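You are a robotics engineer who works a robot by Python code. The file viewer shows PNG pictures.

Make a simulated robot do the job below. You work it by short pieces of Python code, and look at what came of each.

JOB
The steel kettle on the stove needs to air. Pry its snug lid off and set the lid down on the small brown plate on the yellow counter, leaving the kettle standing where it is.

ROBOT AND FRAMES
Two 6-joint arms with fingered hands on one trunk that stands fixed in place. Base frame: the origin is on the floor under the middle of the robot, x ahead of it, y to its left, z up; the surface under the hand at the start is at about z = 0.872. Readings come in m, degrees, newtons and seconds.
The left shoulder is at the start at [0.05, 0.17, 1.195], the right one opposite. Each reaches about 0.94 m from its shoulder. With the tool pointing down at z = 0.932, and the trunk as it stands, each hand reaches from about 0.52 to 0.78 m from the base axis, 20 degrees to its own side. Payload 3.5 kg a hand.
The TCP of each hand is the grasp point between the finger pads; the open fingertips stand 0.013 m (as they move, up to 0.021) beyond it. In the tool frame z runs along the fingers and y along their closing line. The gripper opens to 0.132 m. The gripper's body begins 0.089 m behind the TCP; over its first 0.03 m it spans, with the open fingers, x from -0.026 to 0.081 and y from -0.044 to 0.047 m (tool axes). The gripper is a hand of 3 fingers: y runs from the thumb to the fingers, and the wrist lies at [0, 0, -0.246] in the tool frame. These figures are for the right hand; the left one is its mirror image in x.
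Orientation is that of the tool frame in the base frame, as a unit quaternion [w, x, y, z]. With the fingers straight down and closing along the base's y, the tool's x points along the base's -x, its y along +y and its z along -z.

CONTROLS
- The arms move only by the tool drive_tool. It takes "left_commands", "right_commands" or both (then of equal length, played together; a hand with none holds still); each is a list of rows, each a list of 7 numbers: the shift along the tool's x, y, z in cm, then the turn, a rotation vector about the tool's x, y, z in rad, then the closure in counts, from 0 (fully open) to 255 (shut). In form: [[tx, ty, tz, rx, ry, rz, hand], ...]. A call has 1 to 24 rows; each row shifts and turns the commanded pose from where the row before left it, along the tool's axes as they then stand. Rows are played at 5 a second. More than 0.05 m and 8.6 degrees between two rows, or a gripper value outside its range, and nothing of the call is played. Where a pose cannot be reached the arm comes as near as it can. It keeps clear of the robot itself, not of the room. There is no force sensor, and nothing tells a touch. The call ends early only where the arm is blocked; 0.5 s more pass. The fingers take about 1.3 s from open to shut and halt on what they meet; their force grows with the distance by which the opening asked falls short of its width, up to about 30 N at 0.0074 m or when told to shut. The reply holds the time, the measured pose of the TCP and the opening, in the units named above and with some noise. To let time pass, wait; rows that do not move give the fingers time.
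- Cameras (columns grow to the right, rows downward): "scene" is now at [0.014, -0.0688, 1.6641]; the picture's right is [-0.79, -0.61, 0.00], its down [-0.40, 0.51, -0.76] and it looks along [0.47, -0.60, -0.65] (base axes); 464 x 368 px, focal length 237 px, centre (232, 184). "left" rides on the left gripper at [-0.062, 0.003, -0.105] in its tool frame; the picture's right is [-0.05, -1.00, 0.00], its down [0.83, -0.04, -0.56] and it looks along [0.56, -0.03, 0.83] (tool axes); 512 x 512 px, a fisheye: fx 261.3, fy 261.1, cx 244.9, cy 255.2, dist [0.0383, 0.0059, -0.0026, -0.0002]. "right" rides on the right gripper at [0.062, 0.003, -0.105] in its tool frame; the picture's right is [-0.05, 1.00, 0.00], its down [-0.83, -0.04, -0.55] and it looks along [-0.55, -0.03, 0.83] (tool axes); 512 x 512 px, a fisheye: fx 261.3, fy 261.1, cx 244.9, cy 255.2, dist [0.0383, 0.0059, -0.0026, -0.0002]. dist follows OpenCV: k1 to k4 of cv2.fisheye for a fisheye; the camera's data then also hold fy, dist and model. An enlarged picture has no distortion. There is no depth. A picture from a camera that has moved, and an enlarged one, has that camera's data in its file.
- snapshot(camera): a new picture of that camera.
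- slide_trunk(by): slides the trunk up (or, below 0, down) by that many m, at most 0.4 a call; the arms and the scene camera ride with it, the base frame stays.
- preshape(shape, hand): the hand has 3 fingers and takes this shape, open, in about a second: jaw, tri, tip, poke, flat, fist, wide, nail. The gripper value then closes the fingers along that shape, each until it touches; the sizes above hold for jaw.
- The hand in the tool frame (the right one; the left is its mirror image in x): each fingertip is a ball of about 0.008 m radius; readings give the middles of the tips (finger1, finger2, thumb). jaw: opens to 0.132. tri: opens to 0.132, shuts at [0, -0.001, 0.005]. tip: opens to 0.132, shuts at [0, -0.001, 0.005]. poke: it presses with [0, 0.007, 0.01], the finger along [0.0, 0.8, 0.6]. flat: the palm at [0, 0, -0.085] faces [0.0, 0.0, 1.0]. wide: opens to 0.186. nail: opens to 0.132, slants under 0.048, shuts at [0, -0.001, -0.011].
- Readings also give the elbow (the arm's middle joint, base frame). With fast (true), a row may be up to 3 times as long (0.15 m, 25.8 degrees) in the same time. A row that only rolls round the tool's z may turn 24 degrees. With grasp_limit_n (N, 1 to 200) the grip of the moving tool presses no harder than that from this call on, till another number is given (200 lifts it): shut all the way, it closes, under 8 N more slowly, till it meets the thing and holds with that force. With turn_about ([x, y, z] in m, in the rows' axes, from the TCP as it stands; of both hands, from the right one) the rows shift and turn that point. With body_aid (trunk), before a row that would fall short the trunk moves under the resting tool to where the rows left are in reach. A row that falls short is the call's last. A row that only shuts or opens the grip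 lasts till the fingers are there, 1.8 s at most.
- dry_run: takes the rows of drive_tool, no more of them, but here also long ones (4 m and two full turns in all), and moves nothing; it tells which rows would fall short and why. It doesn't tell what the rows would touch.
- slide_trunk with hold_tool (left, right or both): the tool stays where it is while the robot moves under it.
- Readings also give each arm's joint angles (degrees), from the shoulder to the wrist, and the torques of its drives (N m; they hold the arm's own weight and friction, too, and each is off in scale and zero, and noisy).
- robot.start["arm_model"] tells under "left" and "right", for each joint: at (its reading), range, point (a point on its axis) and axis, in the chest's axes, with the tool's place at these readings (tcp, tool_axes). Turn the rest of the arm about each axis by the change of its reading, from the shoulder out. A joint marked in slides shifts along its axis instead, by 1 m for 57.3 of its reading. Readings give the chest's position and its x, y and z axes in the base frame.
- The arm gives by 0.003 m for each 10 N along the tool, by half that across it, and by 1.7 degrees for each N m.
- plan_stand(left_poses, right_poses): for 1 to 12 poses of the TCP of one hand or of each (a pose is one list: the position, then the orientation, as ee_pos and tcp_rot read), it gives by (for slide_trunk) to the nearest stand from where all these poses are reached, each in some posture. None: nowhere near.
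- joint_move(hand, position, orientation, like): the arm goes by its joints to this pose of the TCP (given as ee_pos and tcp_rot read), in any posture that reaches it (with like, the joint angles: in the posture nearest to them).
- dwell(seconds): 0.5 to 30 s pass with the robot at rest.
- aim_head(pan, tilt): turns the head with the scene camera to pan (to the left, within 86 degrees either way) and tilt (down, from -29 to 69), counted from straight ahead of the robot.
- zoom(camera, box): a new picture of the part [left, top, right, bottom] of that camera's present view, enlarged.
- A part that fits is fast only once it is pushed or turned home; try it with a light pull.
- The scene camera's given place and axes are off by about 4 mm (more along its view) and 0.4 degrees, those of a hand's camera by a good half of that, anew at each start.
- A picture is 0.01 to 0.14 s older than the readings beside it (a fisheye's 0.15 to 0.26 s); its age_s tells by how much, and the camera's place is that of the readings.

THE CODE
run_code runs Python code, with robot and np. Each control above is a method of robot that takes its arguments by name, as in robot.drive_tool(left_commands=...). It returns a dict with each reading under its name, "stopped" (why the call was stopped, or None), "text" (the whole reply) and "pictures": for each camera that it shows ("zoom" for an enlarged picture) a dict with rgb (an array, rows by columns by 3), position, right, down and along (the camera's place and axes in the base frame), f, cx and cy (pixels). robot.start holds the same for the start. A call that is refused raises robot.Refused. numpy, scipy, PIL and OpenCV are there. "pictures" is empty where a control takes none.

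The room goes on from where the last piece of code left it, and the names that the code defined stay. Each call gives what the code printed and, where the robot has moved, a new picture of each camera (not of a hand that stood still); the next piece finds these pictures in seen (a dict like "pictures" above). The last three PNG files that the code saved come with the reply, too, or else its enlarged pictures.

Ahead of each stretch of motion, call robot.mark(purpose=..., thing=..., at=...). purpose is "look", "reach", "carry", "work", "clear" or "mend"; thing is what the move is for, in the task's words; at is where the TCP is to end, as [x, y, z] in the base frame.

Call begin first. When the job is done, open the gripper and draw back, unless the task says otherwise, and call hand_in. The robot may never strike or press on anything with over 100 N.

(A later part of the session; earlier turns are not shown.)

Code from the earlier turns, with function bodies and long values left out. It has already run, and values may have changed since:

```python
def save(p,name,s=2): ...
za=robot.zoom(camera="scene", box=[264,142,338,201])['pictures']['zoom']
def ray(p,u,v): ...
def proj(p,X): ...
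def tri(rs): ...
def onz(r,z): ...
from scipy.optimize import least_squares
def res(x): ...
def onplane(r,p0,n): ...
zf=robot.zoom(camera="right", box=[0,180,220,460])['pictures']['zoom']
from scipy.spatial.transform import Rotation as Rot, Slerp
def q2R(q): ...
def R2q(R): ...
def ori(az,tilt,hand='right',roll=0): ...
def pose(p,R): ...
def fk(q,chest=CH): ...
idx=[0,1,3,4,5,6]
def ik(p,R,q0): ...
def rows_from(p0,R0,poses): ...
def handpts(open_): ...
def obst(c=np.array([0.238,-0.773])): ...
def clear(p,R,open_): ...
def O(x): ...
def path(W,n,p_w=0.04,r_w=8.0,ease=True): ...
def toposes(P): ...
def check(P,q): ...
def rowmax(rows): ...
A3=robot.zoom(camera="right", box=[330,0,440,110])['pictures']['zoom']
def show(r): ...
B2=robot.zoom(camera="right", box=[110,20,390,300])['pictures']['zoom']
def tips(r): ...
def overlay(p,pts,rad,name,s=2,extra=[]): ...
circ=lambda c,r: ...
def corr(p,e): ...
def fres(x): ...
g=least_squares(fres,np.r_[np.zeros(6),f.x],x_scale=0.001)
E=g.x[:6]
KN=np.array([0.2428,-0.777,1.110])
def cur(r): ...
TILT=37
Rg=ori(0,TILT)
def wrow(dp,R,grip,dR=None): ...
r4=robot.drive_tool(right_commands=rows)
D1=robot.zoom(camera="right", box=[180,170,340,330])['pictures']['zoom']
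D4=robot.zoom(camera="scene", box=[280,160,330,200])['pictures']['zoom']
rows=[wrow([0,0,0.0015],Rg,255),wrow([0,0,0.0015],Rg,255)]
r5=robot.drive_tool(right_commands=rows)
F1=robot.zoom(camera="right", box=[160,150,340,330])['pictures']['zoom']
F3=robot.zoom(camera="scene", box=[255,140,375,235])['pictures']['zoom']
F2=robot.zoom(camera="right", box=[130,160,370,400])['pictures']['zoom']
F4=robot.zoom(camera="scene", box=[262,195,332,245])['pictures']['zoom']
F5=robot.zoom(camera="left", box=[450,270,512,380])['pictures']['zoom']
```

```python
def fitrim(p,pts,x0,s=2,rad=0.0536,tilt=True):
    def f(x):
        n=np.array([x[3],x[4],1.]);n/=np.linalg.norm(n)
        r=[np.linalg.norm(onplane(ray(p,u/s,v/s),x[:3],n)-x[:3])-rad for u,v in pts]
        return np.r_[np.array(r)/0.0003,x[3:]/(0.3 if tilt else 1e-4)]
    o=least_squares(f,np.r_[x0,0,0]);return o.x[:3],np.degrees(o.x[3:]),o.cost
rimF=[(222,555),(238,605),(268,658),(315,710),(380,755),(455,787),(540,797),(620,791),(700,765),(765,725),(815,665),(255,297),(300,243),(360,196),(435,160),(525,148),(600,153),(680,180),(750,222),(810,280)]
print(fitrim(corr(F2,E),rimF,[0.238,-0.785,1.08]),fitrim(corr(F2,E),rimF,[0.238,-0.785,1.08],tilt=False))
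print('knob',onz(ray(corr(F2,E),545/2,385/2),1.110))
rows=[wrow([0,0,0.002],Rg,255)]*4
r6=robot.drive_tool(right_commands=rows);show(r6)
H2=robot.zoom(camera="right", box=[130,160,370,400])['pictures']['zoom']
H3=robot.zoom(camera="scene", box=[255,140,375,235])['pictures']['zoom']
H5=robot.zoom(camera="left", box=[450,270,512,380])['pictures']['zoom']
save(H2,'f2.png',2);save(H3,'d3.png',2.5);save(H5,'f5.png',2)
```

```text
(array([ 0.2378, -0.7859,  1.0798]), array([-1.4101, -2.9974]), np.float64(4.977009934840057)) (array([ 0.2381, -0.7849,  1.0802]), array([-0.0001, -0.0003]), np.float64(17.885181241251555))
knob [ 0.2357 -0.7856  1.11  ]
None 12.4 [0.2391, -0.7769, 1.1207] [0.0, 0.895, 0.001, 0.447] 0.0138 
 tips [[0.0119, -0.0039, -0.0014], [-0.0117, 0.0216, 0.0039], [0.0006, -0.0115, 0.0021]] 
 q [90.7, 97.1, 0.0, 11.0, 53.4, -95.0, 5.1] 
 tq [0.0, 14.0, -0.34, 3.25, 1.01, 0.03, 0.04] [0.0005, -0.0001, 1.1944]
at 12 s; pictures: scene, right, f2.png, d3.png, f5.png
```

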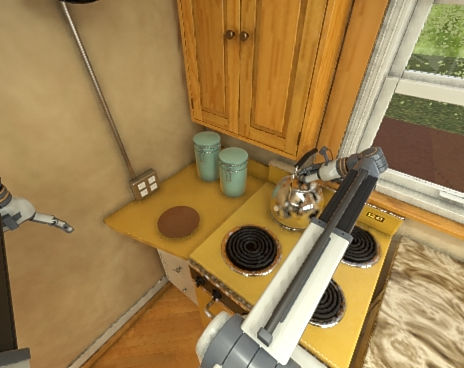

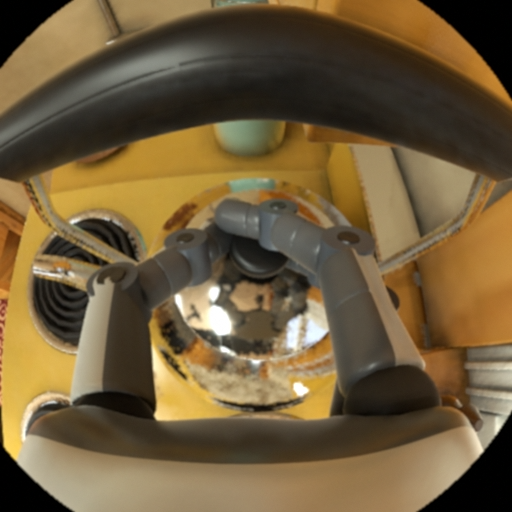

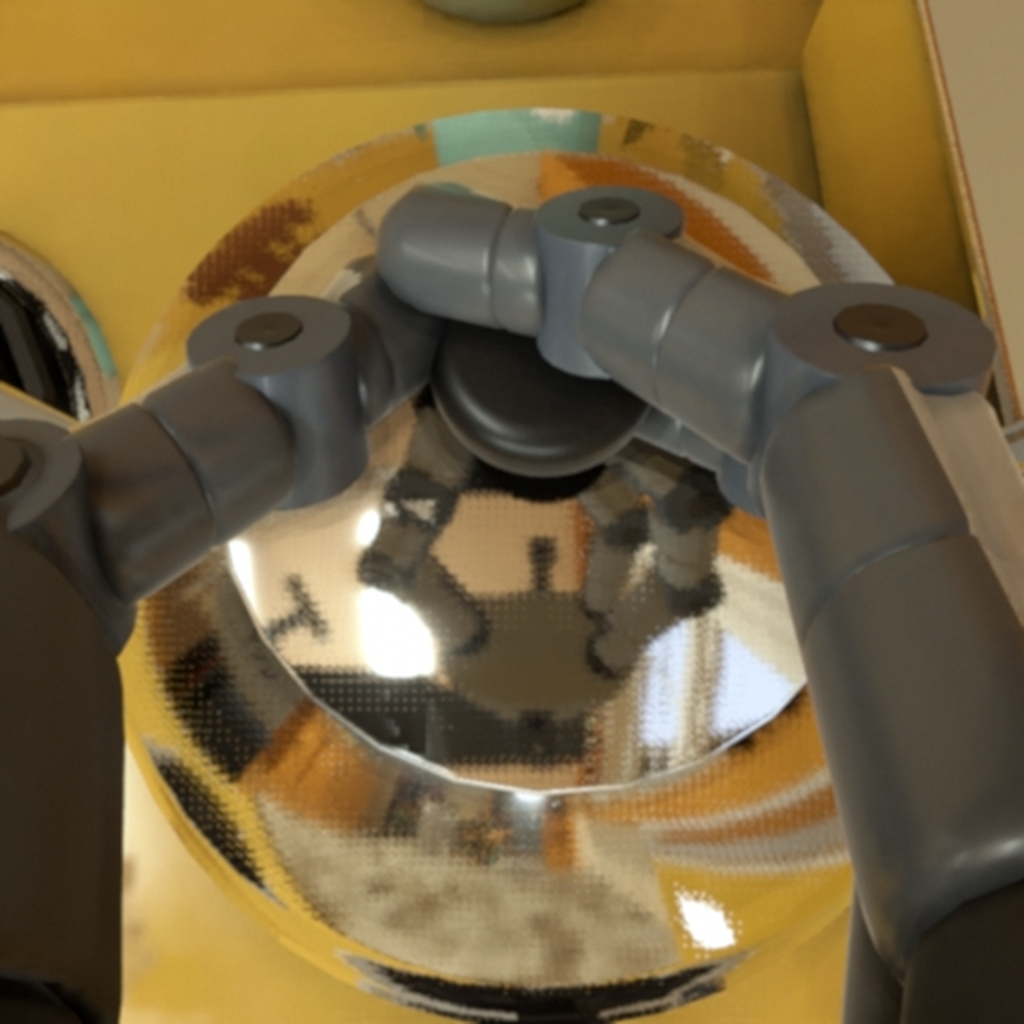

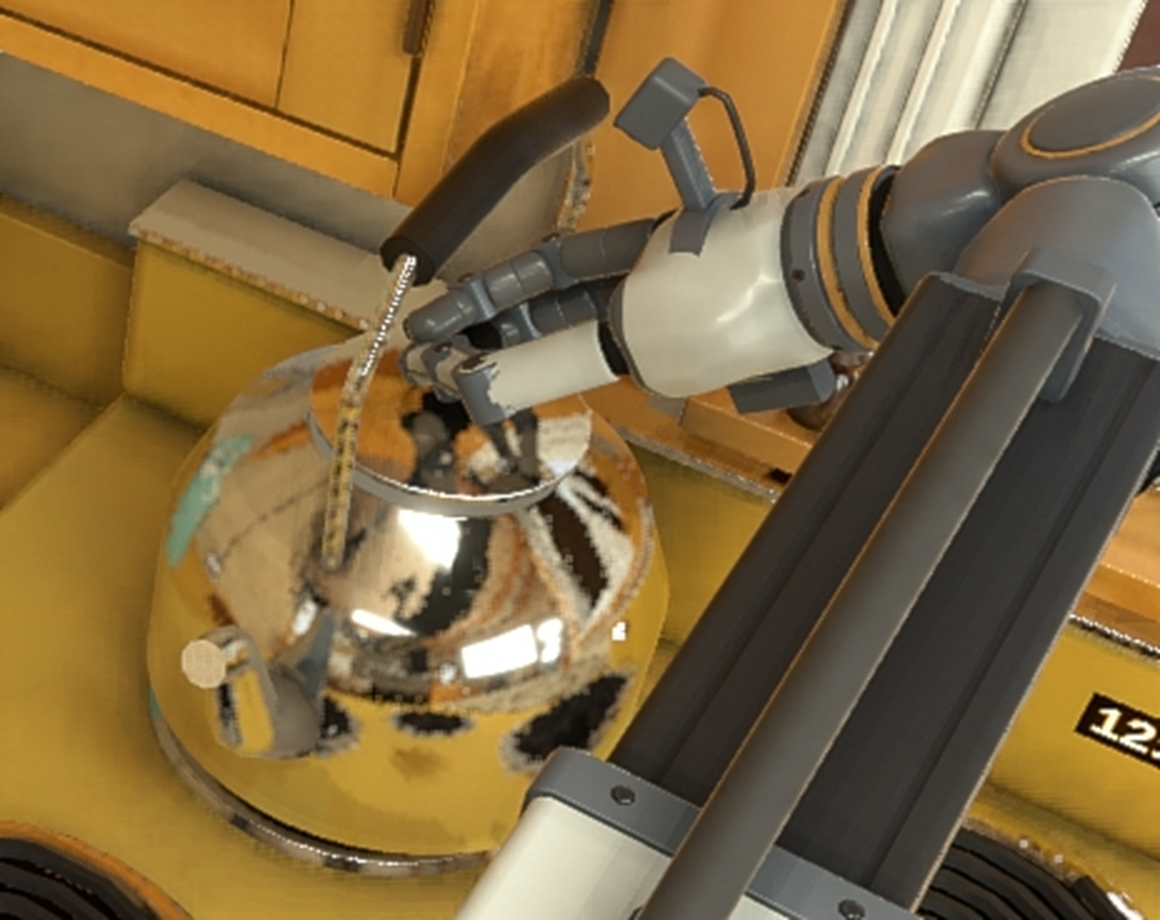

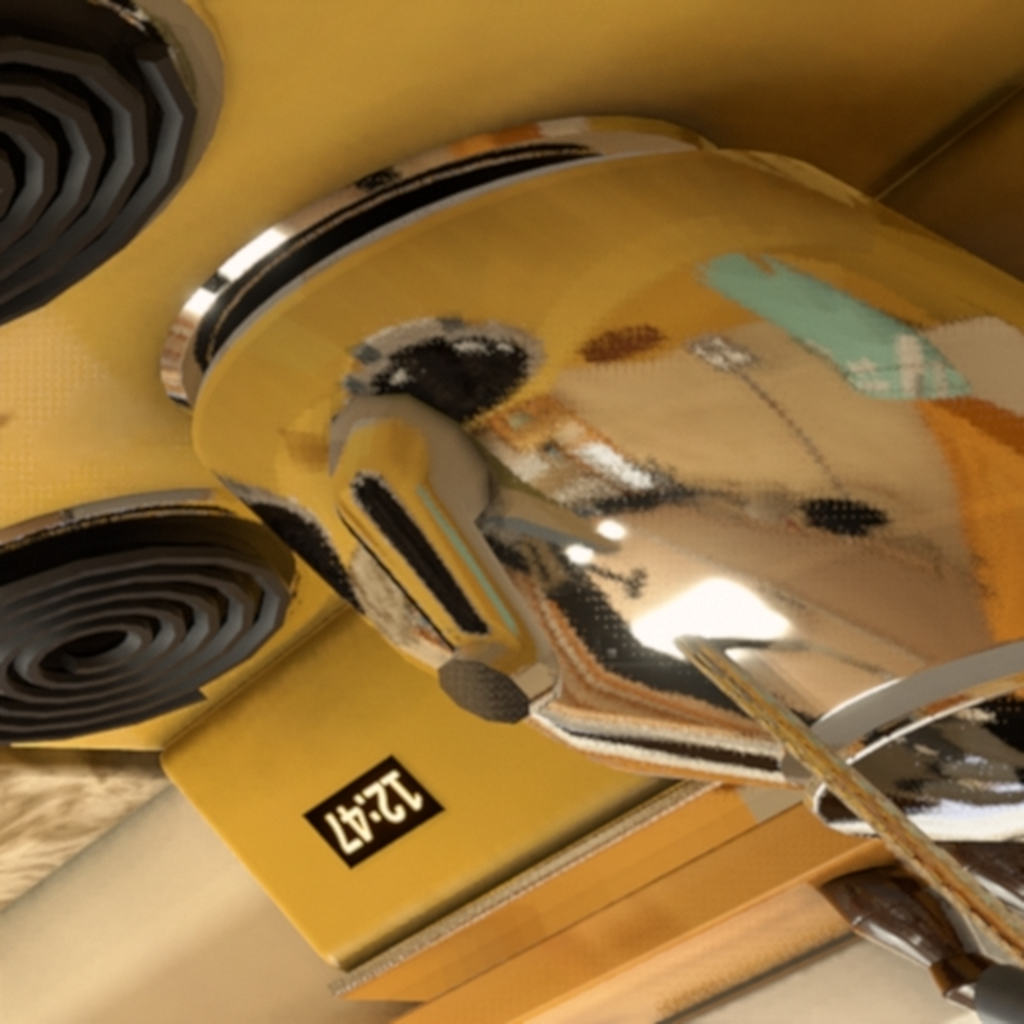

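```python
rows=[wrow([0,0,dz],Rg,255) for dz in (0.004,0.007,0.008,0.006)]
r7=robot.drive_tool(right_commands=rows);show(r7)
I2=robot.zoom(camera="right", box=[130,160,370,400])['pictures']['zoom']
I3=robot.zoom(camera="scene", box=[270,148,345,207])['pictures']['zoom']
I5=robot.zoom(camera="left", box=[470,320,512,385])['pictures']['zoom']
save(I2,'f2.png',2);save(I3,'d3.png',2.5);save(I5,'f5.png',2)
```

```text
None 13.8 [0.2398, -0.7774, 1.1442] [0.0, 0.895, 0.001, 0.447] 0.0134 
 tips [[0.0123, -0.0057, -0.0006], [-0.0117, 0.0216, 0.0039], [0.0002, -0.0112, 0.0019]] 
 q [90.8, 99.4, 0.0, 11.2, 53.6, -96.3, 6.9] 
 tq [0.16, 14.02, -0.26, 3.52, 1.05, 0.03, -0.04] [0.0005, -0.0001, 1.1944]
at 14 s; pictures: scene, right, f2.png, d3.png, f5.png
```

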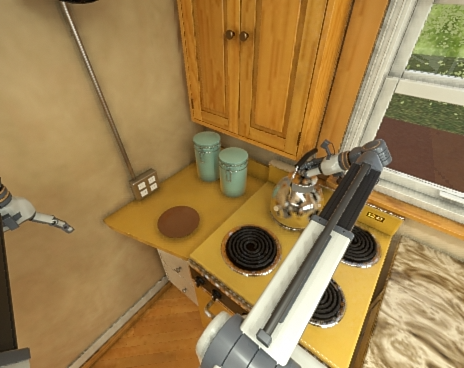

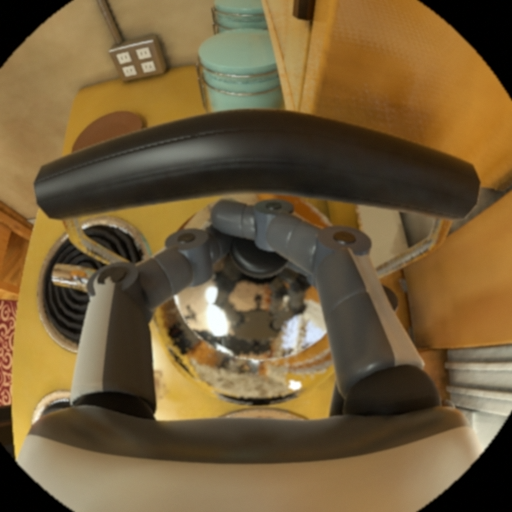

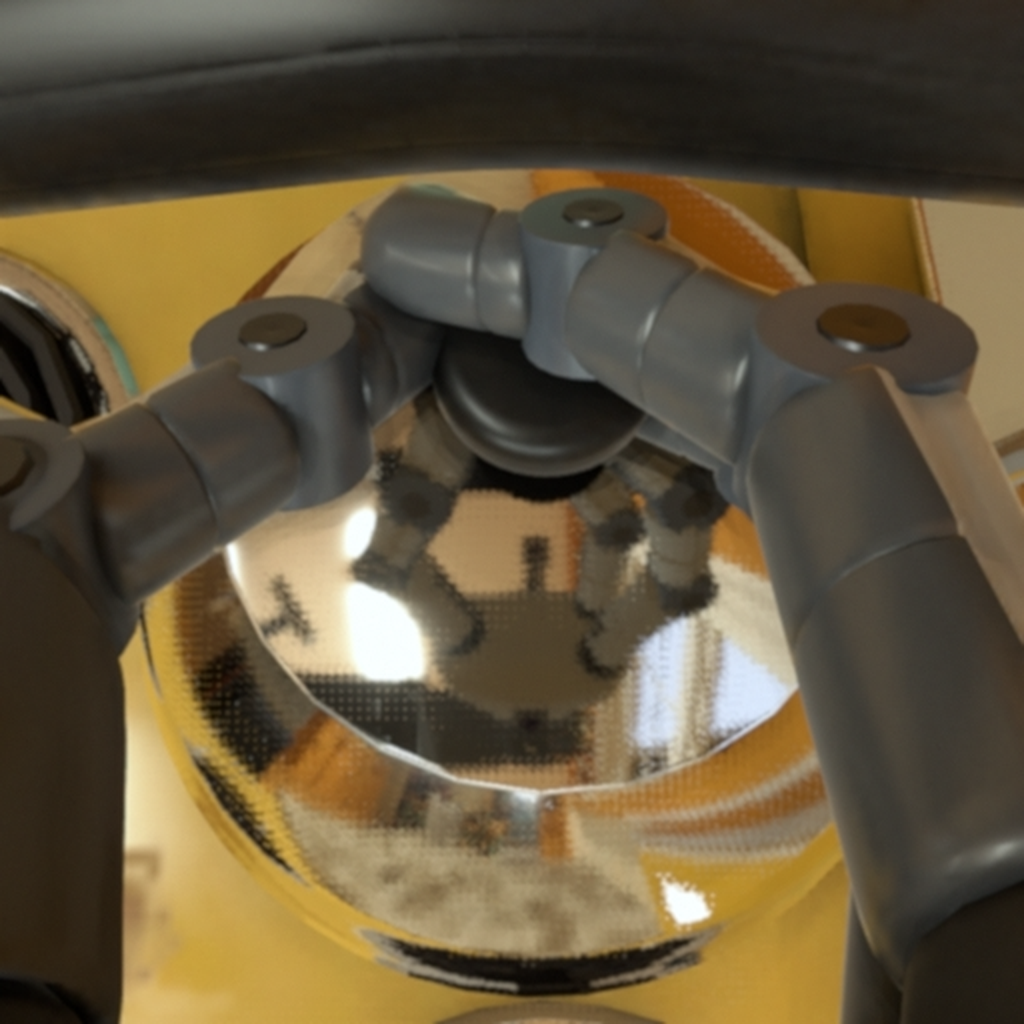

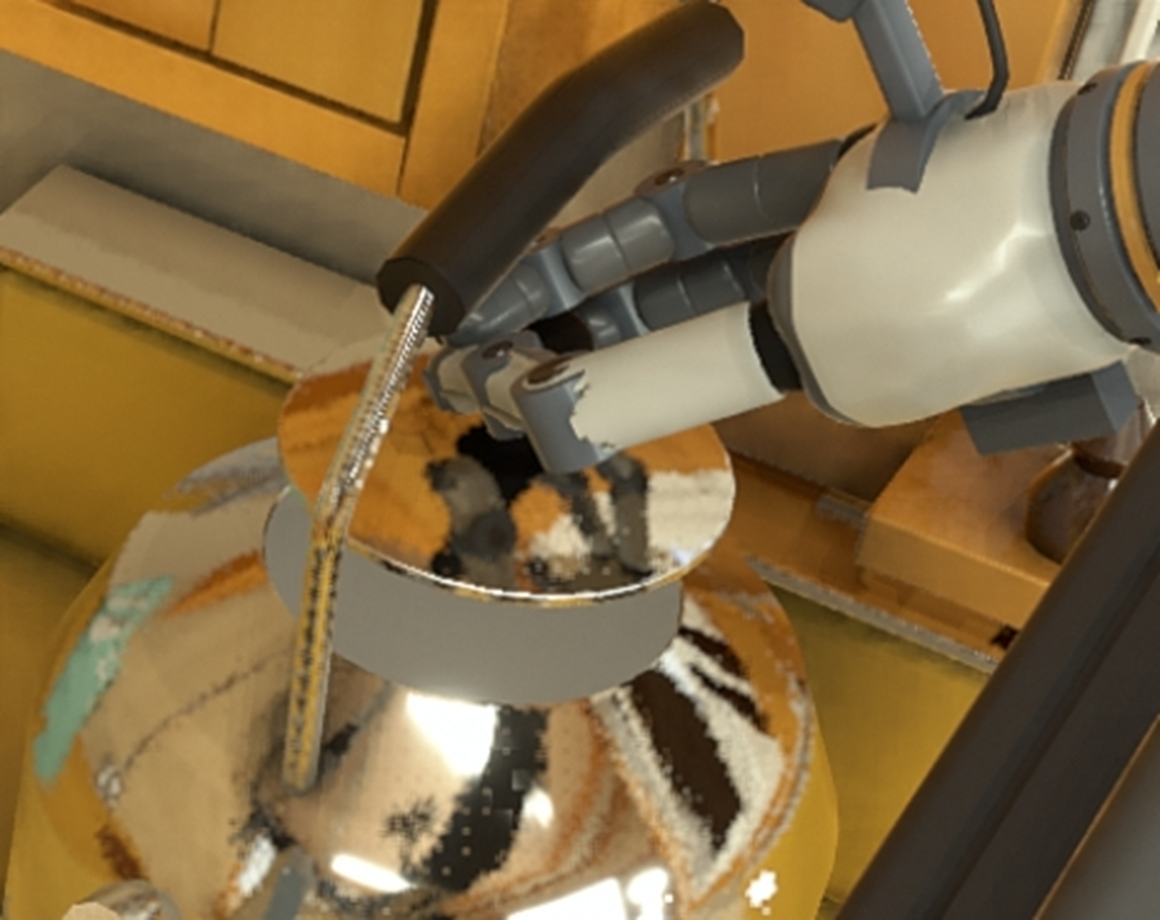

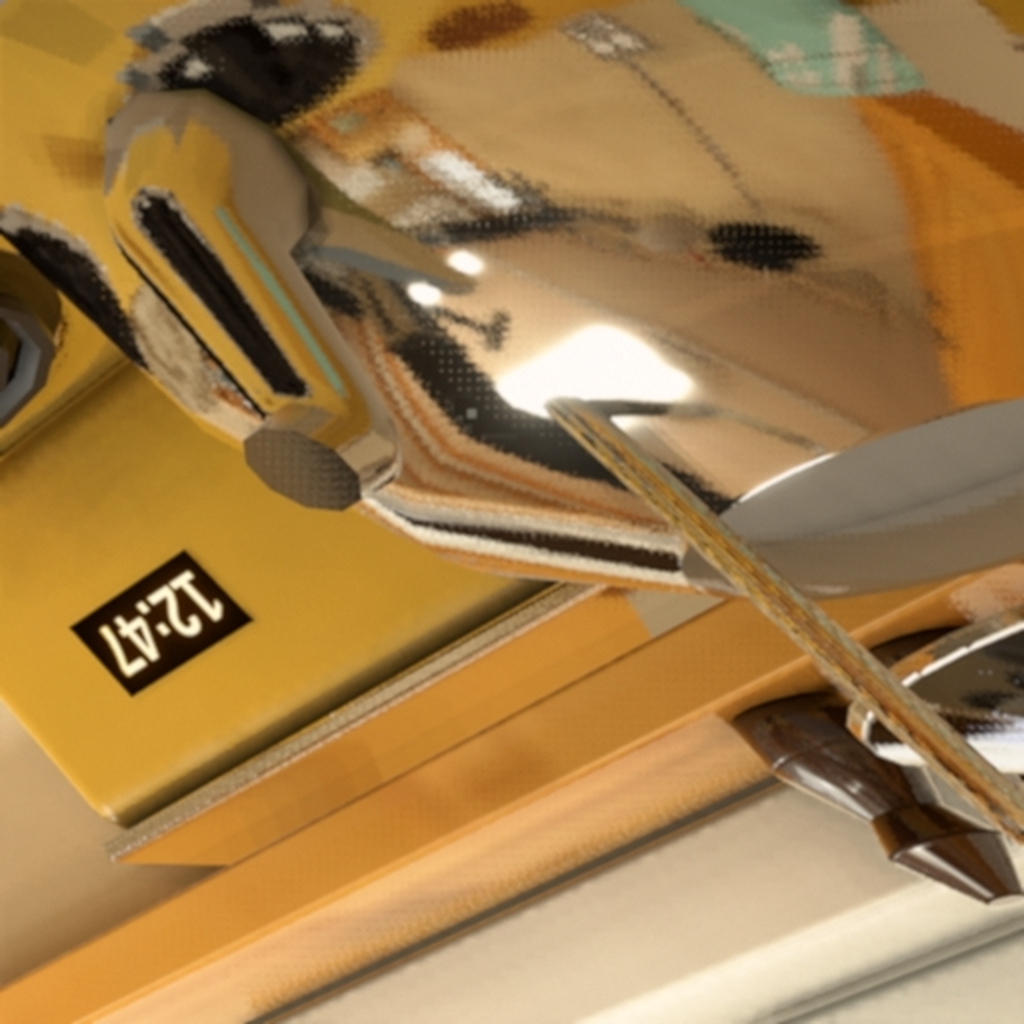

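```python
rimI=[(227,552),(243,600),(272,652),(316,703),(382,750),(457,781),(540,792),(622,786),(700,760),(765,720),(798,688),(260,296),(300,248),(360,202),(700,187),(755,228),(812,283)]
cI,tI,_=fitrim(corr(I2,E),rimI,[0.238,-0.785,1.11]);print(cI,tI,_, fitrim(corr(I2,E),rimI,[0.238,-0.785,1.11],tilt=False))
rimH=[(229,552),(245,600),(274,652),(318,703),(384,750),(458,781),(541,792),(622,786),(700,760),(765,720),(805,680),(260,296),(300,248),(360,202),(440,165),(530,151),(600,157),(700,189),(755,228),(812,283)]
cH,tH,_=fitrim(corr(H2,E),rimH,[0.238,-0.785,1.09]);print(cH,tH,_,cH-np.array(r6['right_ee_pos']),cI-np.array(r7['right_ee_pos']))
# scene: rim tilt, before vs now
rimS0=[(328,655),(345,708),(420,768),(480,795),(560,807),(620,807),(680,795),(735,769),(770,728),(778,690),(765,645),(345,605)]
rimS1=[(279,430),(290,480),(355,550),(420,580),(500,597),(580,597),(660,578),(715,540),(735,490),(725,445),(295,385)]
print(fitrim(za,rimS0,[0.24,-0.777,1.08],s=2.5),fitrim(I3,rimS1,[0.238,-0.785,1.11],s=2.5))
# plate
pl=[(corr(A3,E),2,[(395,79),(435,105),(453,180),(443,290),(410,400),(350,520),(280,615),(215,670),(170,682),(130,650),(112,570),(122,470),(160,350),(220,225),(290,135),(350,90)]),
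(corr(B2,E),2,[(37,535),(50,570),(100,593),(150,590),(210,560),(241,510),(225,468),(145,448),(90,465),(50,500)]),
(corr(zf,E),2,[(863,135),(875,100),(910,73),(955,66),(1000,82),(1016,125),(1003,165),(970,192),(925,199),(880,180)])]
def pres(x,pl):
    return np.array([np.hypot(*(onz(ray(p,u/s,v/s),x[2])[:2]-x[:2]))-x[3] for p,s,pts in pl for u,v in pts])
o=least_squares(pres,[0.61,-0.465,0.885,0.09],args=(pl,));print('plate rim',o.x,pres(o.x,pl).std())
pi_=[(corr(A3,E),2,[(315,232),(355,262),(360,330),(335,440),(250,565),(200,595),(165,565),(160,480),(190,380),(250,275)])]
for z in (0.872,0.876,0.88):
    oi=least_squares(lambda x:pres([x[0],x[1],z,x[2]],pi_),[0.61,-0.465,0.06]);print(z,oi.x)
```

```text
[ 0.2369 -0.7858  1.1098] [-0.4449 -2.5132] 4.87810960808937 (array([ 0.237 , -0.785 ,  1.1098]), array([-0.    , -0.0002]), np.float64(13.079188703886043))
[ 0.2364 -0.7862  1.0871] [ 0.308 -3.177] 4.816637629724775 [-0.0027 -0.0093 -0.0336] [-0.0029 -0.0084 -0.0344]
(array([ 0.2352, -0.7714,  1.0713]), array([4.219 , 0.0273]), np.float64(4.100934538359853)) (array([ 0.2311, -0.7788,  1.1062]), array([1.9089, 1.6223]), np.float64(5.164399948880073))
plate rim [ 0.6127 -0.4645  0.8897  0.0904] 0.0011017437940192053
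0.872 [ 0.6208 -0.4592  0.0578]
0.876 [ 0.6166 -0.4598  0.0572]
0.88 [ 0.6124 -0.4603  0.0567]
at 14 s; pictures: none, as the robot has not moved
```

```python
OB=obst(np.array([0.2395,-0.785]));OB[:,2]+=0.005
LO=np.array([-0.003,-0.0085,-0.034])
PL=np.array([0.6127,-0.4645])
def lidc(x): return x[:3]+Rot.from_euler('z',x[3],degrees=True).apply(LO)
def lidclear(x):
    c=lidc(x);d=OB[:,:3]-c
    return float((np.hypot(np.maximum(np.hypot(d[:,0],d[:,1])-0.0536,0),np.maximum(np.abs(d[:,2]-0.004)-0.009,0))-OB[:,3]).min())
AZ=10
T=PL-Rot.from_euler('z',AZ,degrees=True).apply(LO)[:2]
p,R=cur(r7)
W=[[*p,0,TILT,255,0],[0.175,-0.765,1.150,0,TILT,255,0],[0.146,-0.685,1.165,3,TILT,255,0],[0.20,-0.592,1.175,10,TILT,255,0],[0.33,-0.555,1.16,13,TILT,255,0],[0.50,-0.495,1.07,12,TILT,255,0],[T[0],T[1],0.955,AZ,TILT,255,0]]
def resample(W,w):
    P=path(W,300,ease=False);P=np.vstack([W[0],P]);u=np.cumsum(w)/np.sum(w)*300
    return np.stack([np.interp(u,np.arange(301),P[:,k]) for k in range(7)],1)
w=[0.3,0.55,0.7,0.8,0.85,0.9,0.9,0.9,0.95,1,1.05,1.1,1.2,1.25,1.3,1.3,1.3,1.3,1.3,1.25,1.15,0.95,0.7,0.35]
P4=resample(np.array(W,float),w)
q=r7['right_joint angles']
for x in P4:
    q=ik(x[:3],O(x),q);print(np.round(x[:4],3),np.round(q[idx],1),clear(x[:3],O(x),0.03),round(lidclear(x),3))
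rows=rows_from(p,Rg,toposes(P4));print(rowmax(rows))
print(robot.dry_run(right_commands=rows)['text'])
```

```text
[ 0.23  -0.777  1.145  0.   ] [ 91.6  99.1  11.2  53.5 -96.8   6.4] (0.019, 0.022) 0.029
[ 0.212 -0.775  1.146  0.   ] [ 93.3  99.2  11.1  53.6 -98.2   5.5] (0.03, 0.038) 0.034
[ 0.189 -0.771  1.148  0.   ] [  95.5   99.5   11.    53.8 -100.1    4.4] (0.044, 0.06) 0.04
[ 0.167 -0.757  1.152  0.144] [  97.7  100.    10.4   54.  -102.3    3.4] (0.057, 0.081) 0.044
[ 0.155 -0.733  1.157  0.973] [  99.2  100.9    9.4   54.3 -104.6    2.8] (0.062, 0.094) 0.041
[ 0.148 -0.704  1.162  2.116] [ 100.3  101.8    8.1   54.6 -107.     2.2] (0.064, 0.109) 0.039
[ 0.147 -0.675  1.166  3.565] [ 100.9  102.8    6.9   54.9 -109.1    1.8] (0.064, 0.123) 0.038
[ 0.156 -0.647  1.17   5.498] [ 100.3  103.7    5.6   55.2 -110.7    1.9] (0.063, 0.134) 0.034
[ 0.172 -0.62   1.173  7.646] [  98.7  104.6    4.5   55.5 -111.7    2.4] (0.064, 0.145) 0.034
[ 0.195 -0.596  1.175  9.688] [  96.1  105.5    3.4   55.8 -111.8    3.4] (0.07, 0.151) 0.039
[ 0.226 -0.58   1.174 11.066] [  92.2  105.8    2.6   55.7 -109.9    5.1] (0.06, 0.151) 0.041
[ 0.261 -0.571  1.17  12.07 ] [  87.6  105.6    2.3   55.3 -107.     7. ] (0.061, 0.148) 0.037
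[ 0.299 -0.563  1.165 12.781] [  82.5  105.     2.    54.7 -103.2    9.1] (0.072, 0.149) 0.037
[ 0.339 -0.552  1.158 12.996] [ 77.2 104.2   1.8  53.9 -98.7  11.4] (0.081, 0.149) 0.057
[ 0.378 -0.539  1.145 12.901] [ 71.8 102.7   1.5  52.8 -93.5  13.3] (0.093, 0.154) 0.089
[ 0.414 -0.526  1.127 12.708] [ 66.7 100.4   1.3  51.7 -87.9  14.7] (0.096, 0.159) 0.125
[ 0.449 -0.513  1.105 12.452] [ 61.8  97.6   1.2  50.8 -82.2  15.7] (0.103, 0.168) 0.162
[ 0.483 -0.501  1.082 12.156] [ 57.1  94.5   1.4  50.2 -76.4  16.5] (0.108, 0.181) 0.198
[ 0.517 -0.489  1.057 11.823] [ 52.7  91.3   1.8  49.8 -70.8  17.1] (0.111, 0.194) 0.237
[ 0.547 -0.479  1.031 11.398] [ 48.9  88.    2.4  49.7 -65.4  17.3] (0.117, 0.205) 0.273
[ 0.573 -0.47   1.005 10.929] [ 45.7  84.8   3.   50.  -60.5  17.3] (0.128, 0.216) 0.305
[ 0.593 -0.463  0.982 10.502] [ 43.2  82.2   3.7  50.4 -56.7  17. ] (0.141, 0.227) 0.331
[ 0.607 -0.458  0.964 10.17 ] [ 41.6  80.3   4.2  50.9 -53.9  16.7] (0.153, 0.236) 0.349
[ 0.614 -0.456  0.955 10.   ] [ 40.8  79.3   4.4  51.2 -52.6  16.6] (0.159, 0.24) 0.358
(np.float64(4.306199229338262), np.float64(2.1478282660913943))
every row is in reach
right fingertips at the last pose, as now bent (base frame): [[0.62, -0.449, 0.966], [0.614, -0.478, 0.944], [0.614, -0.445, 0.955]]
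at 14 s; pictures: scene
```

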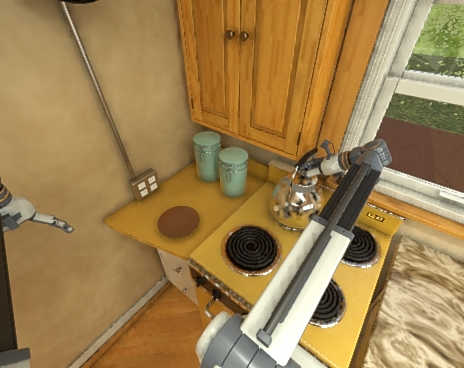

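```python
robot.mark(purpose="carry",thing="kettle lid",at=[float(T[0]),float(T[1]),0.917])
r8=robot.drive_tool(right_commands=rows);show(r8)
J1=robot.zoom(camera="right", box=[110,140,390,420])['pictures']['zoom']
J2=robot.zoom(camera="scene", box=[135,175,235,254])['pictures']['zoom']
J3=robot.zoom(camera="left", box=[400,90,512,230])['pictures']['zoom']
save(J1,'f2.png',2);save(J2,'d3.png',2.5);save(J3,'f5.png',2)
```

```text
None 19.7 [0.6137, -0.4576, 0.9562] [-0.04, 0.892, 0.08, 0.443] 0.0123 
 tips [[0.0123, -0.0057, -0.0006], [-0.0119, 0.0216, 0.0037], [0.0002, -0.0133, 0.0035]] 
 q [41.1, 80.0, 0.0, 4.4, 50.7, -53.4, 16.9] 
 tq [0.23, 11.87, -0.38, -4.52, 0.68, 0.25, -0.01] [0.0009, -0.0009, 1.194]
at 20 s; pictures: scene, right, f2.png, d3.png, f5.png
```

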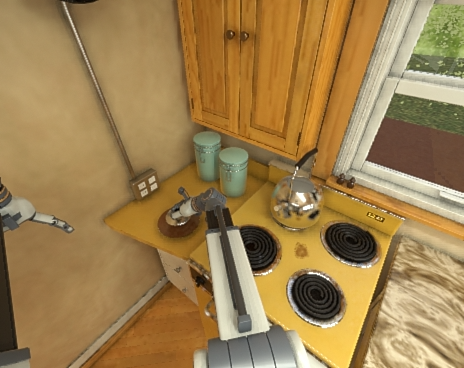

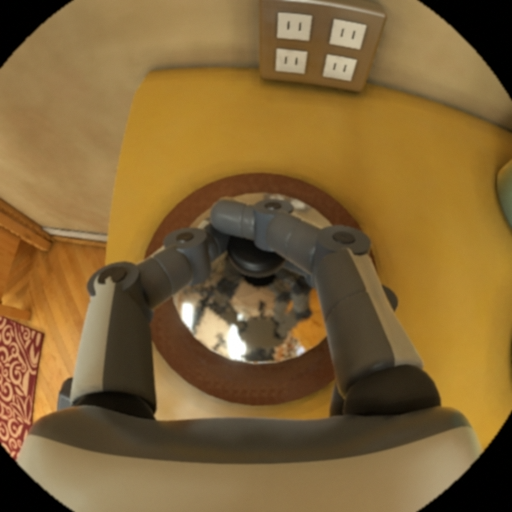

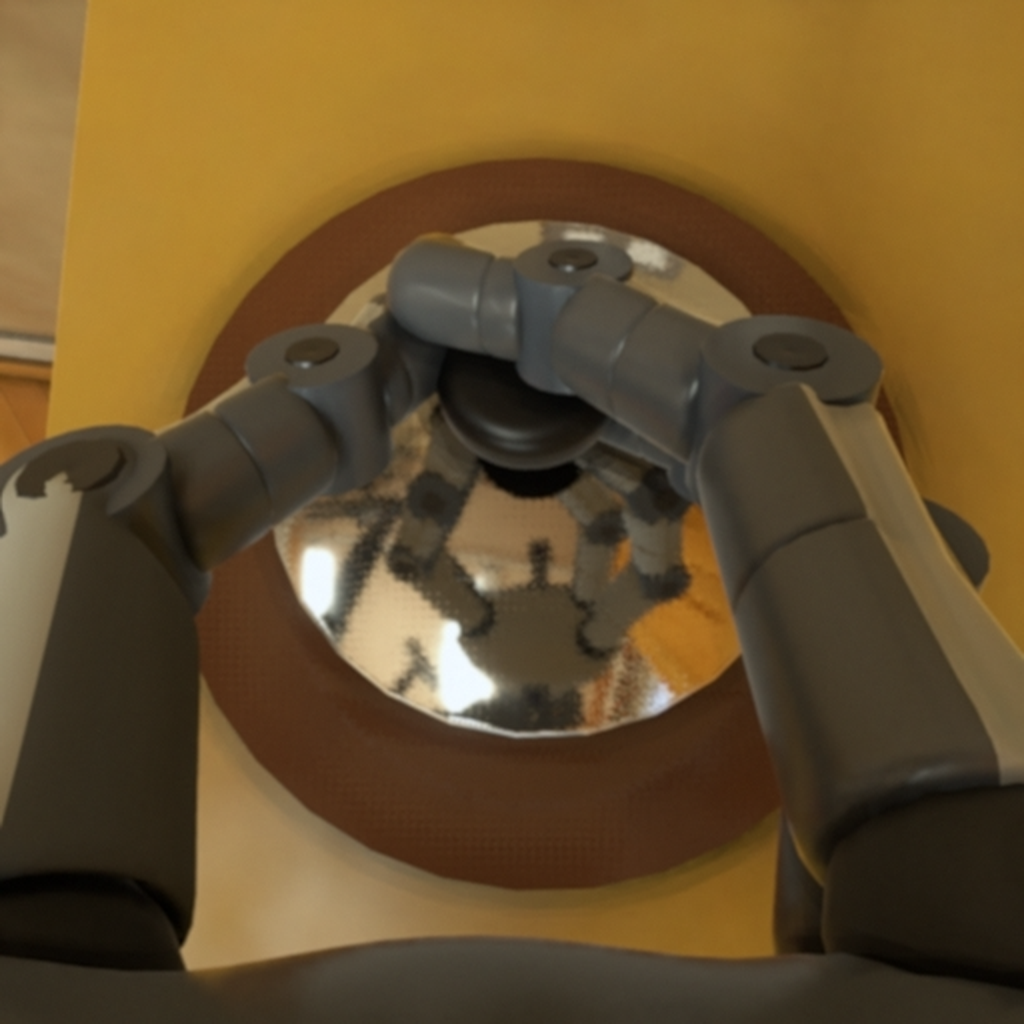

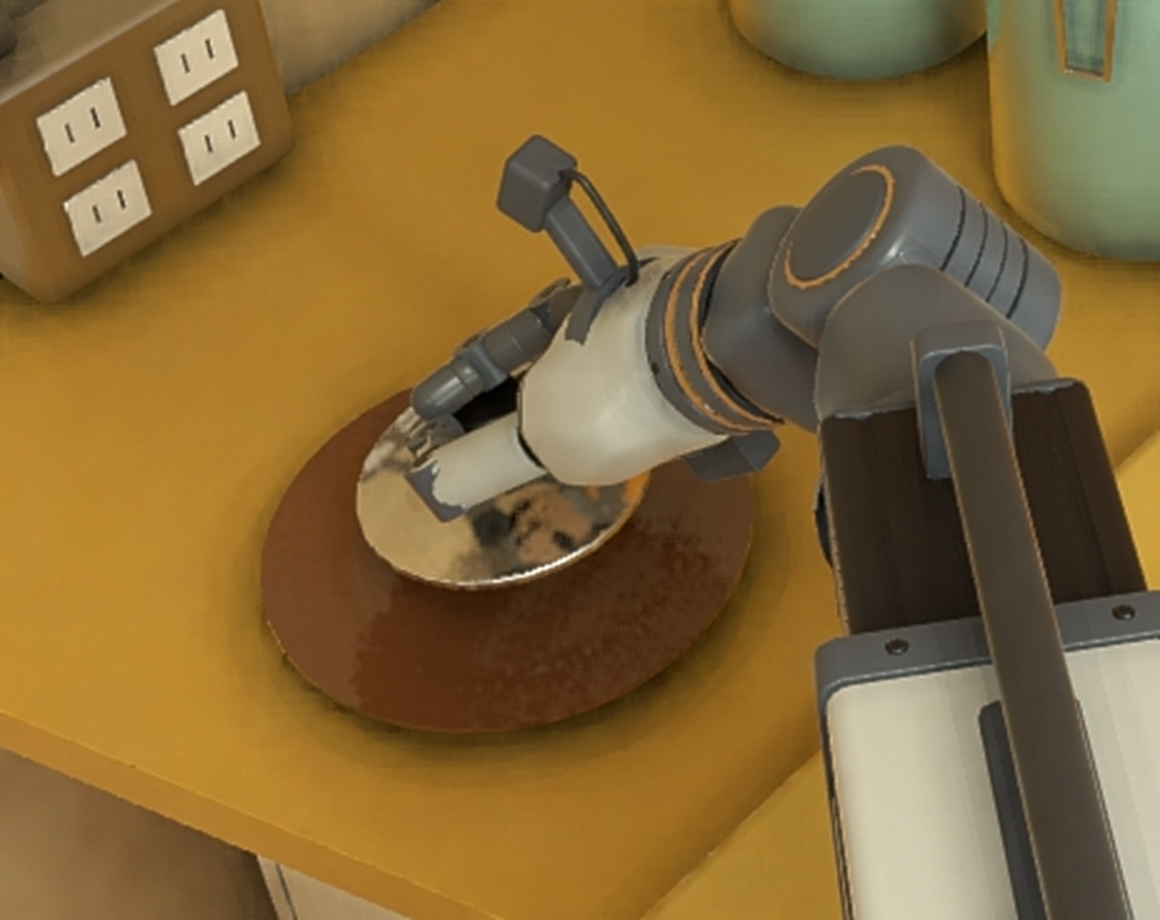

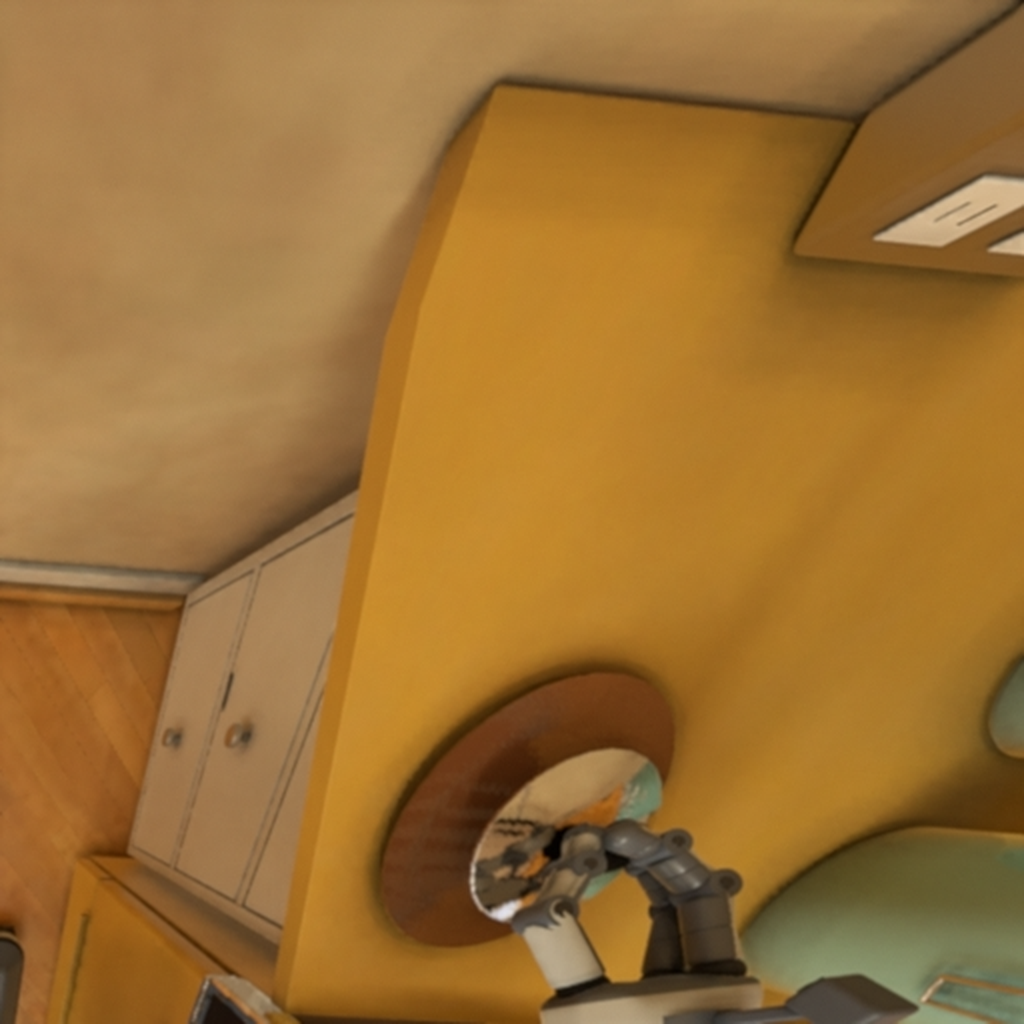

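```python
rimJ=[(275,530),(290,580),(325,635),(380,688),(445,720),(520,735),(595,731),(660,711),(720,675),(742,655),(325,320),(380,272),(470,231),(550,220),(630,234),(700,268),(750,312)]
cJ,tJ,k=fitrim(corr(J1,E),rimJ,[0.612,-0.465,0.92]);print(cJ,tJ,k,cJ-np.array(r8['right_ee_pos']))
plJ=[(185,415),(235,310),(300,242),(380,192),(460,166),(540,158),(620,168),(700,195),(780,245),(850,330),(203,672),(245,745),(320,818),(410,865),(520,888),(620,881),(700,855),(778,808)]
pl2=pl+[(corr(J1,E),2,plJ)]
o=least_squares(pres,[0.61,-0.465,0.885,0.09],args=(pl2,));print('plate rim',o.x,pres(o.x,pl2).std())
print(fitrim(corr(J1,E),plJ,[0.612,-0.465,0.89],rad=o.x[3]))
```

```text
[ 0.6111 -0.4664  0.9235] [4.4475 2.5963] 2.434449171050976 [-0.0026 -0.0088 -0.0327]
plate rim [ 0.6147 -0.4644  0.888   0.0904] 0.0012906283316330607
(array([ 0.6149, -0.4655,  0.886 ]), array([-0.8949,  0.088 ]), np.float64(5.888415687485456))
at 20 s; pictures: none, as the robot has not moved
```

```python
p=P4[-1][:3].copy();R=O(P4[-1])
dP=np.array([0.0015,0.0004,-0.041]);rv=np.array([0.03,-0.065,0])
fr=[0.17,0.42,0.65,0.82,0.93,1.0];fq=[0.25,0.55,0.85,1,1,1]
poses=[(p+dP*s,Rot.from_rotvec(rv*t)*R,255) for s,t in zip(fr,fq)]
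rows=rows_from(p,R,poses)
r9=robot.drive_tool(right_commands=rows);show(r9)
Rc=poses[-1][1];pc=poses[-1][0];print(pc)
K1=robot.zoom(camera="right", box=[110,140,390,420])['pictures']['zoom']
K2=robot.zoom(camera="scene", box=[148,192,218,247])['pictures']['zoom']
K3=robot.zoom(camera="left", box=[420,105,505,205])['pictures']['zoom']
save(K1,'f2.png',2);save(K2,'d3.png',2.5);save(K3,'f5.png',2)
```

```text
None 21.4 [0.6142, -0.4565, 0.9178] [-0.052, 0.877, 0.071, 0.473] 0.0123 
 tips [[0.0123, -0.0057, -0.0006], [-0.012, 0.0195, 0.0043], [-0.0008, -0.0126, 0.003]] 
 q [41.8, 73.7, 0.0, 4.9, 60.2, -49.9, 7.7] 
 tq [0.02, 10.53, -0.24, -7.26, 0.28, -0.11, -0.03] [0.0009, -0.0009, 1.194]
[ 0.6157 -0.4552  0.914 ]
at 21 s; pictures: scene, right, f2.png, d3.png, f5.png
```

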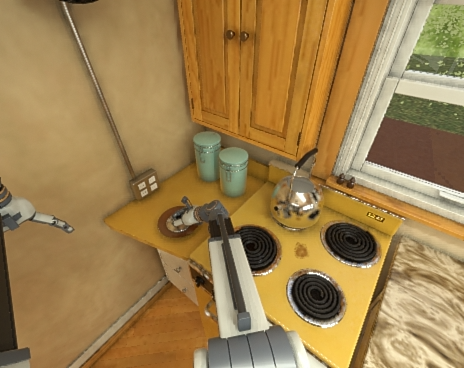

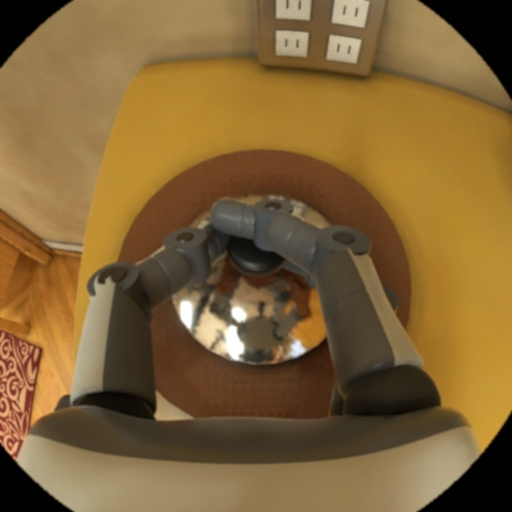

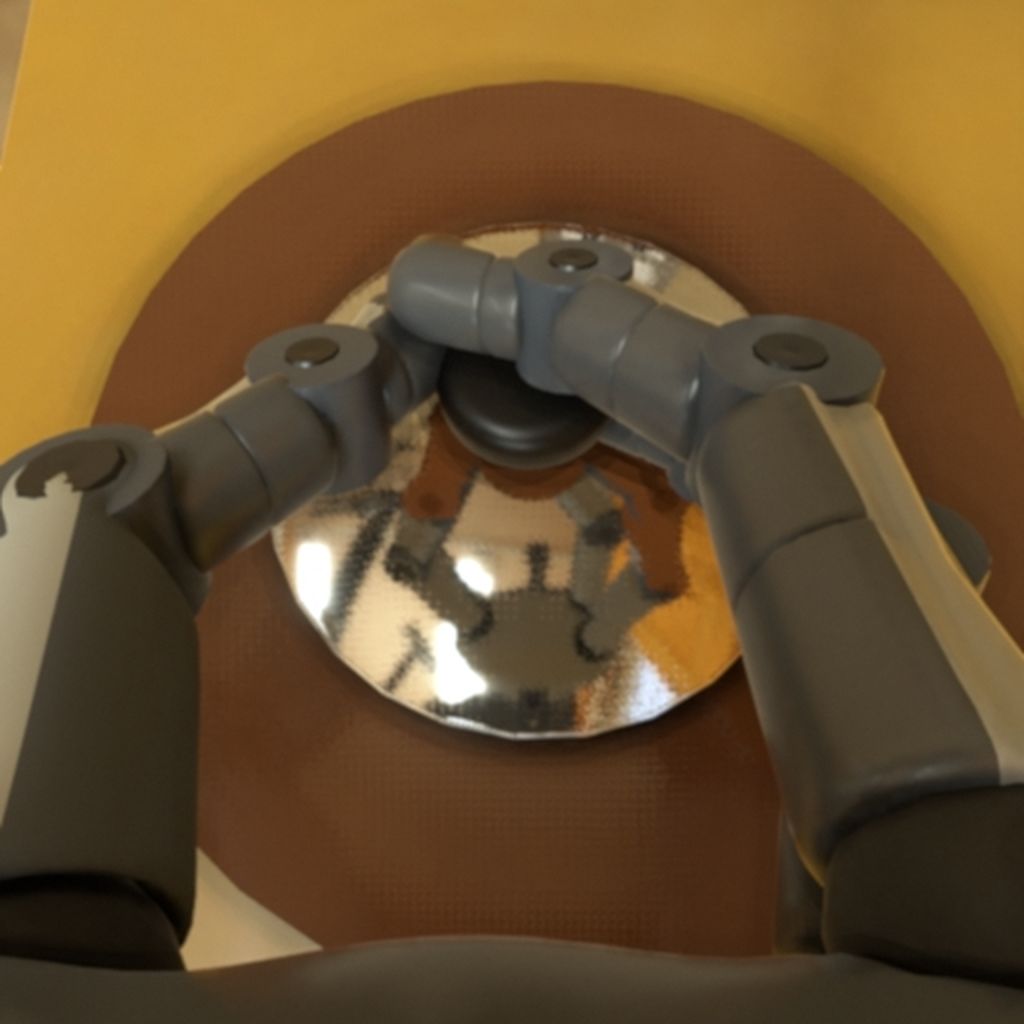

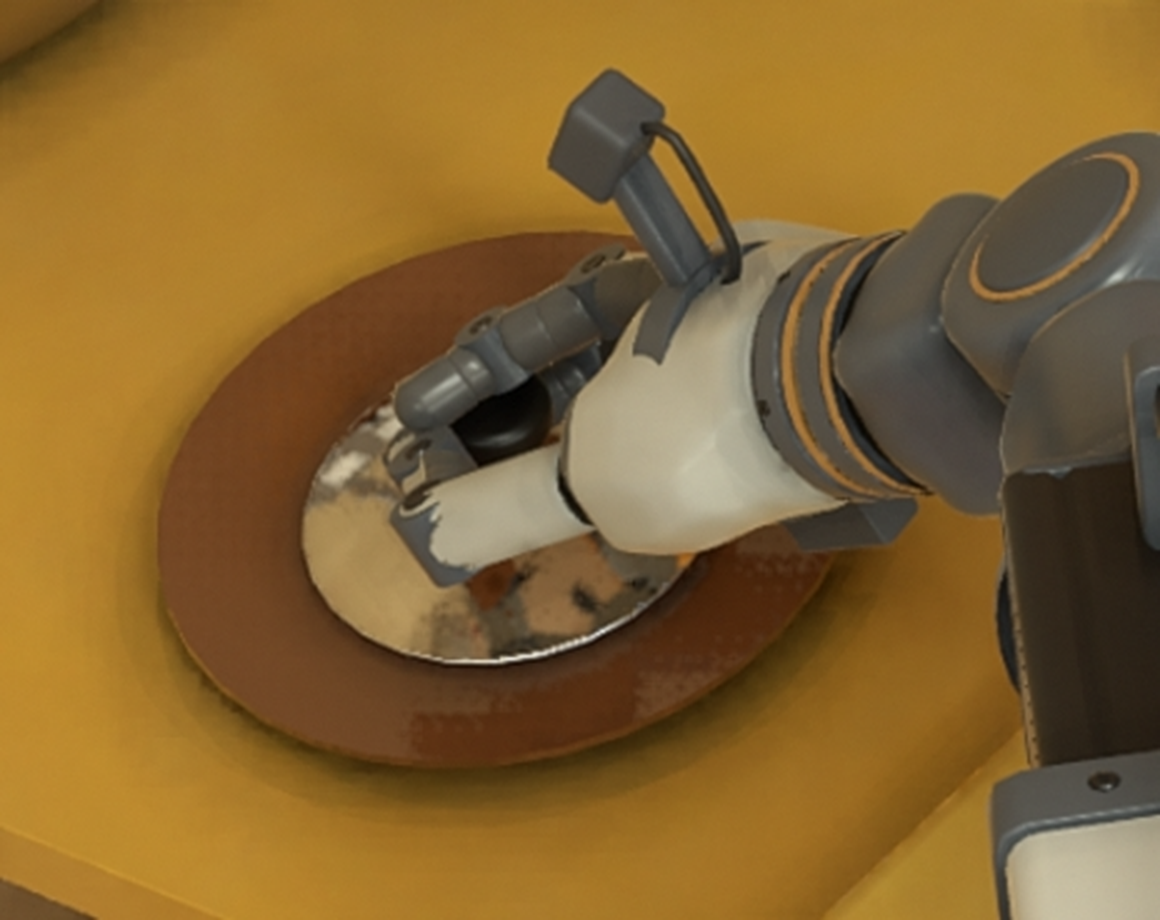

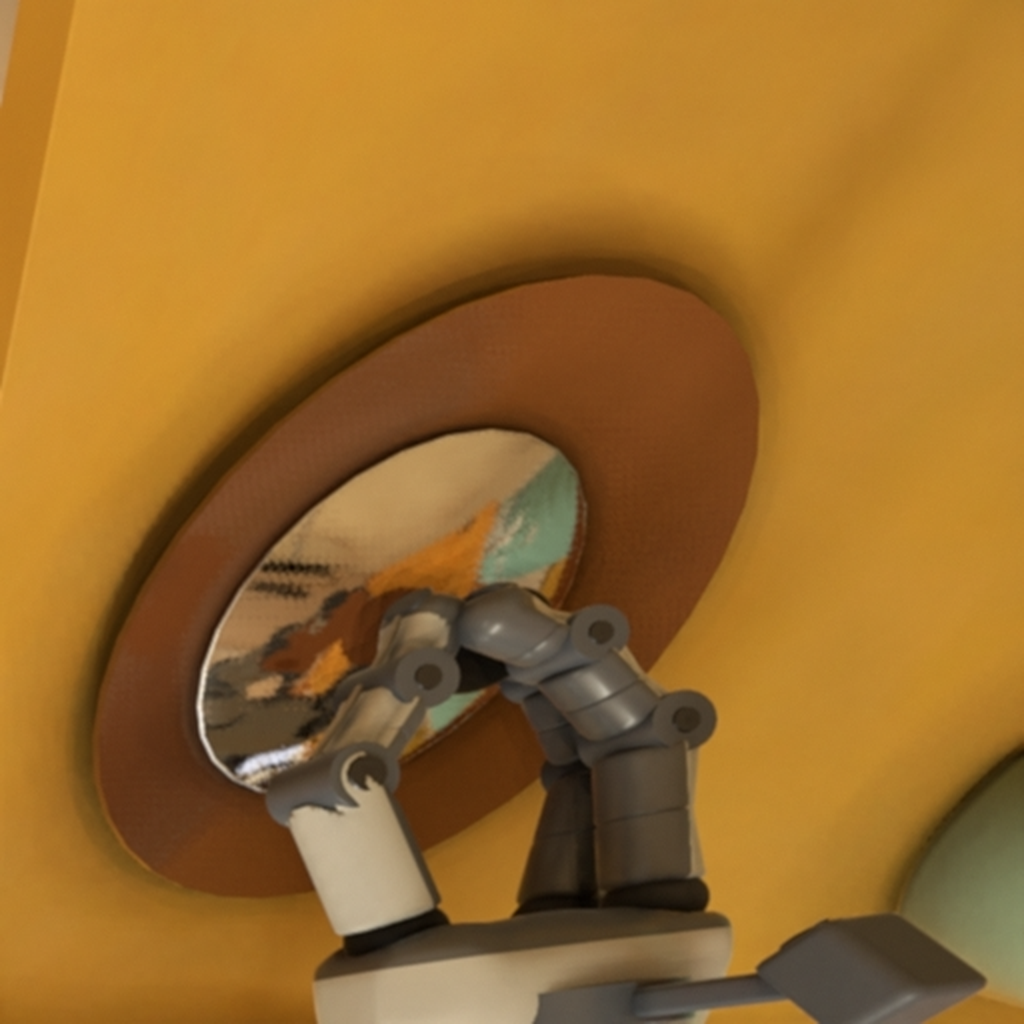

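```python
END=np.array([0.54,-0.46,1.06])
robot.mark(purpose="clear",thing="kettle lid",at=END.tolist())
ty=Rc.apply([0,1,0]);ty[2]=0
rows=[wrow(ty*0.002+[0,0,0.001],Rc,200),wrow(ty*0.003+[0,0,0.0015],Rc,160),wrow(ty*0.002+[0,0,0.002],Rc,120)]
r10=robot.drive_tool(right_commands=rows);show(r10)
pc=pc+ty*0.007+[0,0,0.0045]
L1=robot.zoom(camera="right", box=[110,140,390,420])['pictures']['zoom']
L2=robot.zoom(camera="scene", box=[148,192,218,247])['pictures']['zoom']
save(L1,'f2.png',2);save(L2,'d3.png',2.5)
```

```text
None 22.5 [0.6171, -0.4612, 0.9212] [-0.049, 0.876, 0.071, 0.474] 0.0493 
 tips [[0.0117, 0.0208, 0.002], [-0.0122, 0.0451, 0.005], [0.0003, -0.0331, 0.0036]] 
 q [42.2, 74.3, 0.0, 5.1, 59.9, -50.6, 8.0] 
 tq [1.24, 8.63, -0.38, -2.27, -0.35, 0.8, 0.04] [-0.0, 0.0003, 1.1944]
at 23 s; pictures: scene, right, f2.png, d3.png
```

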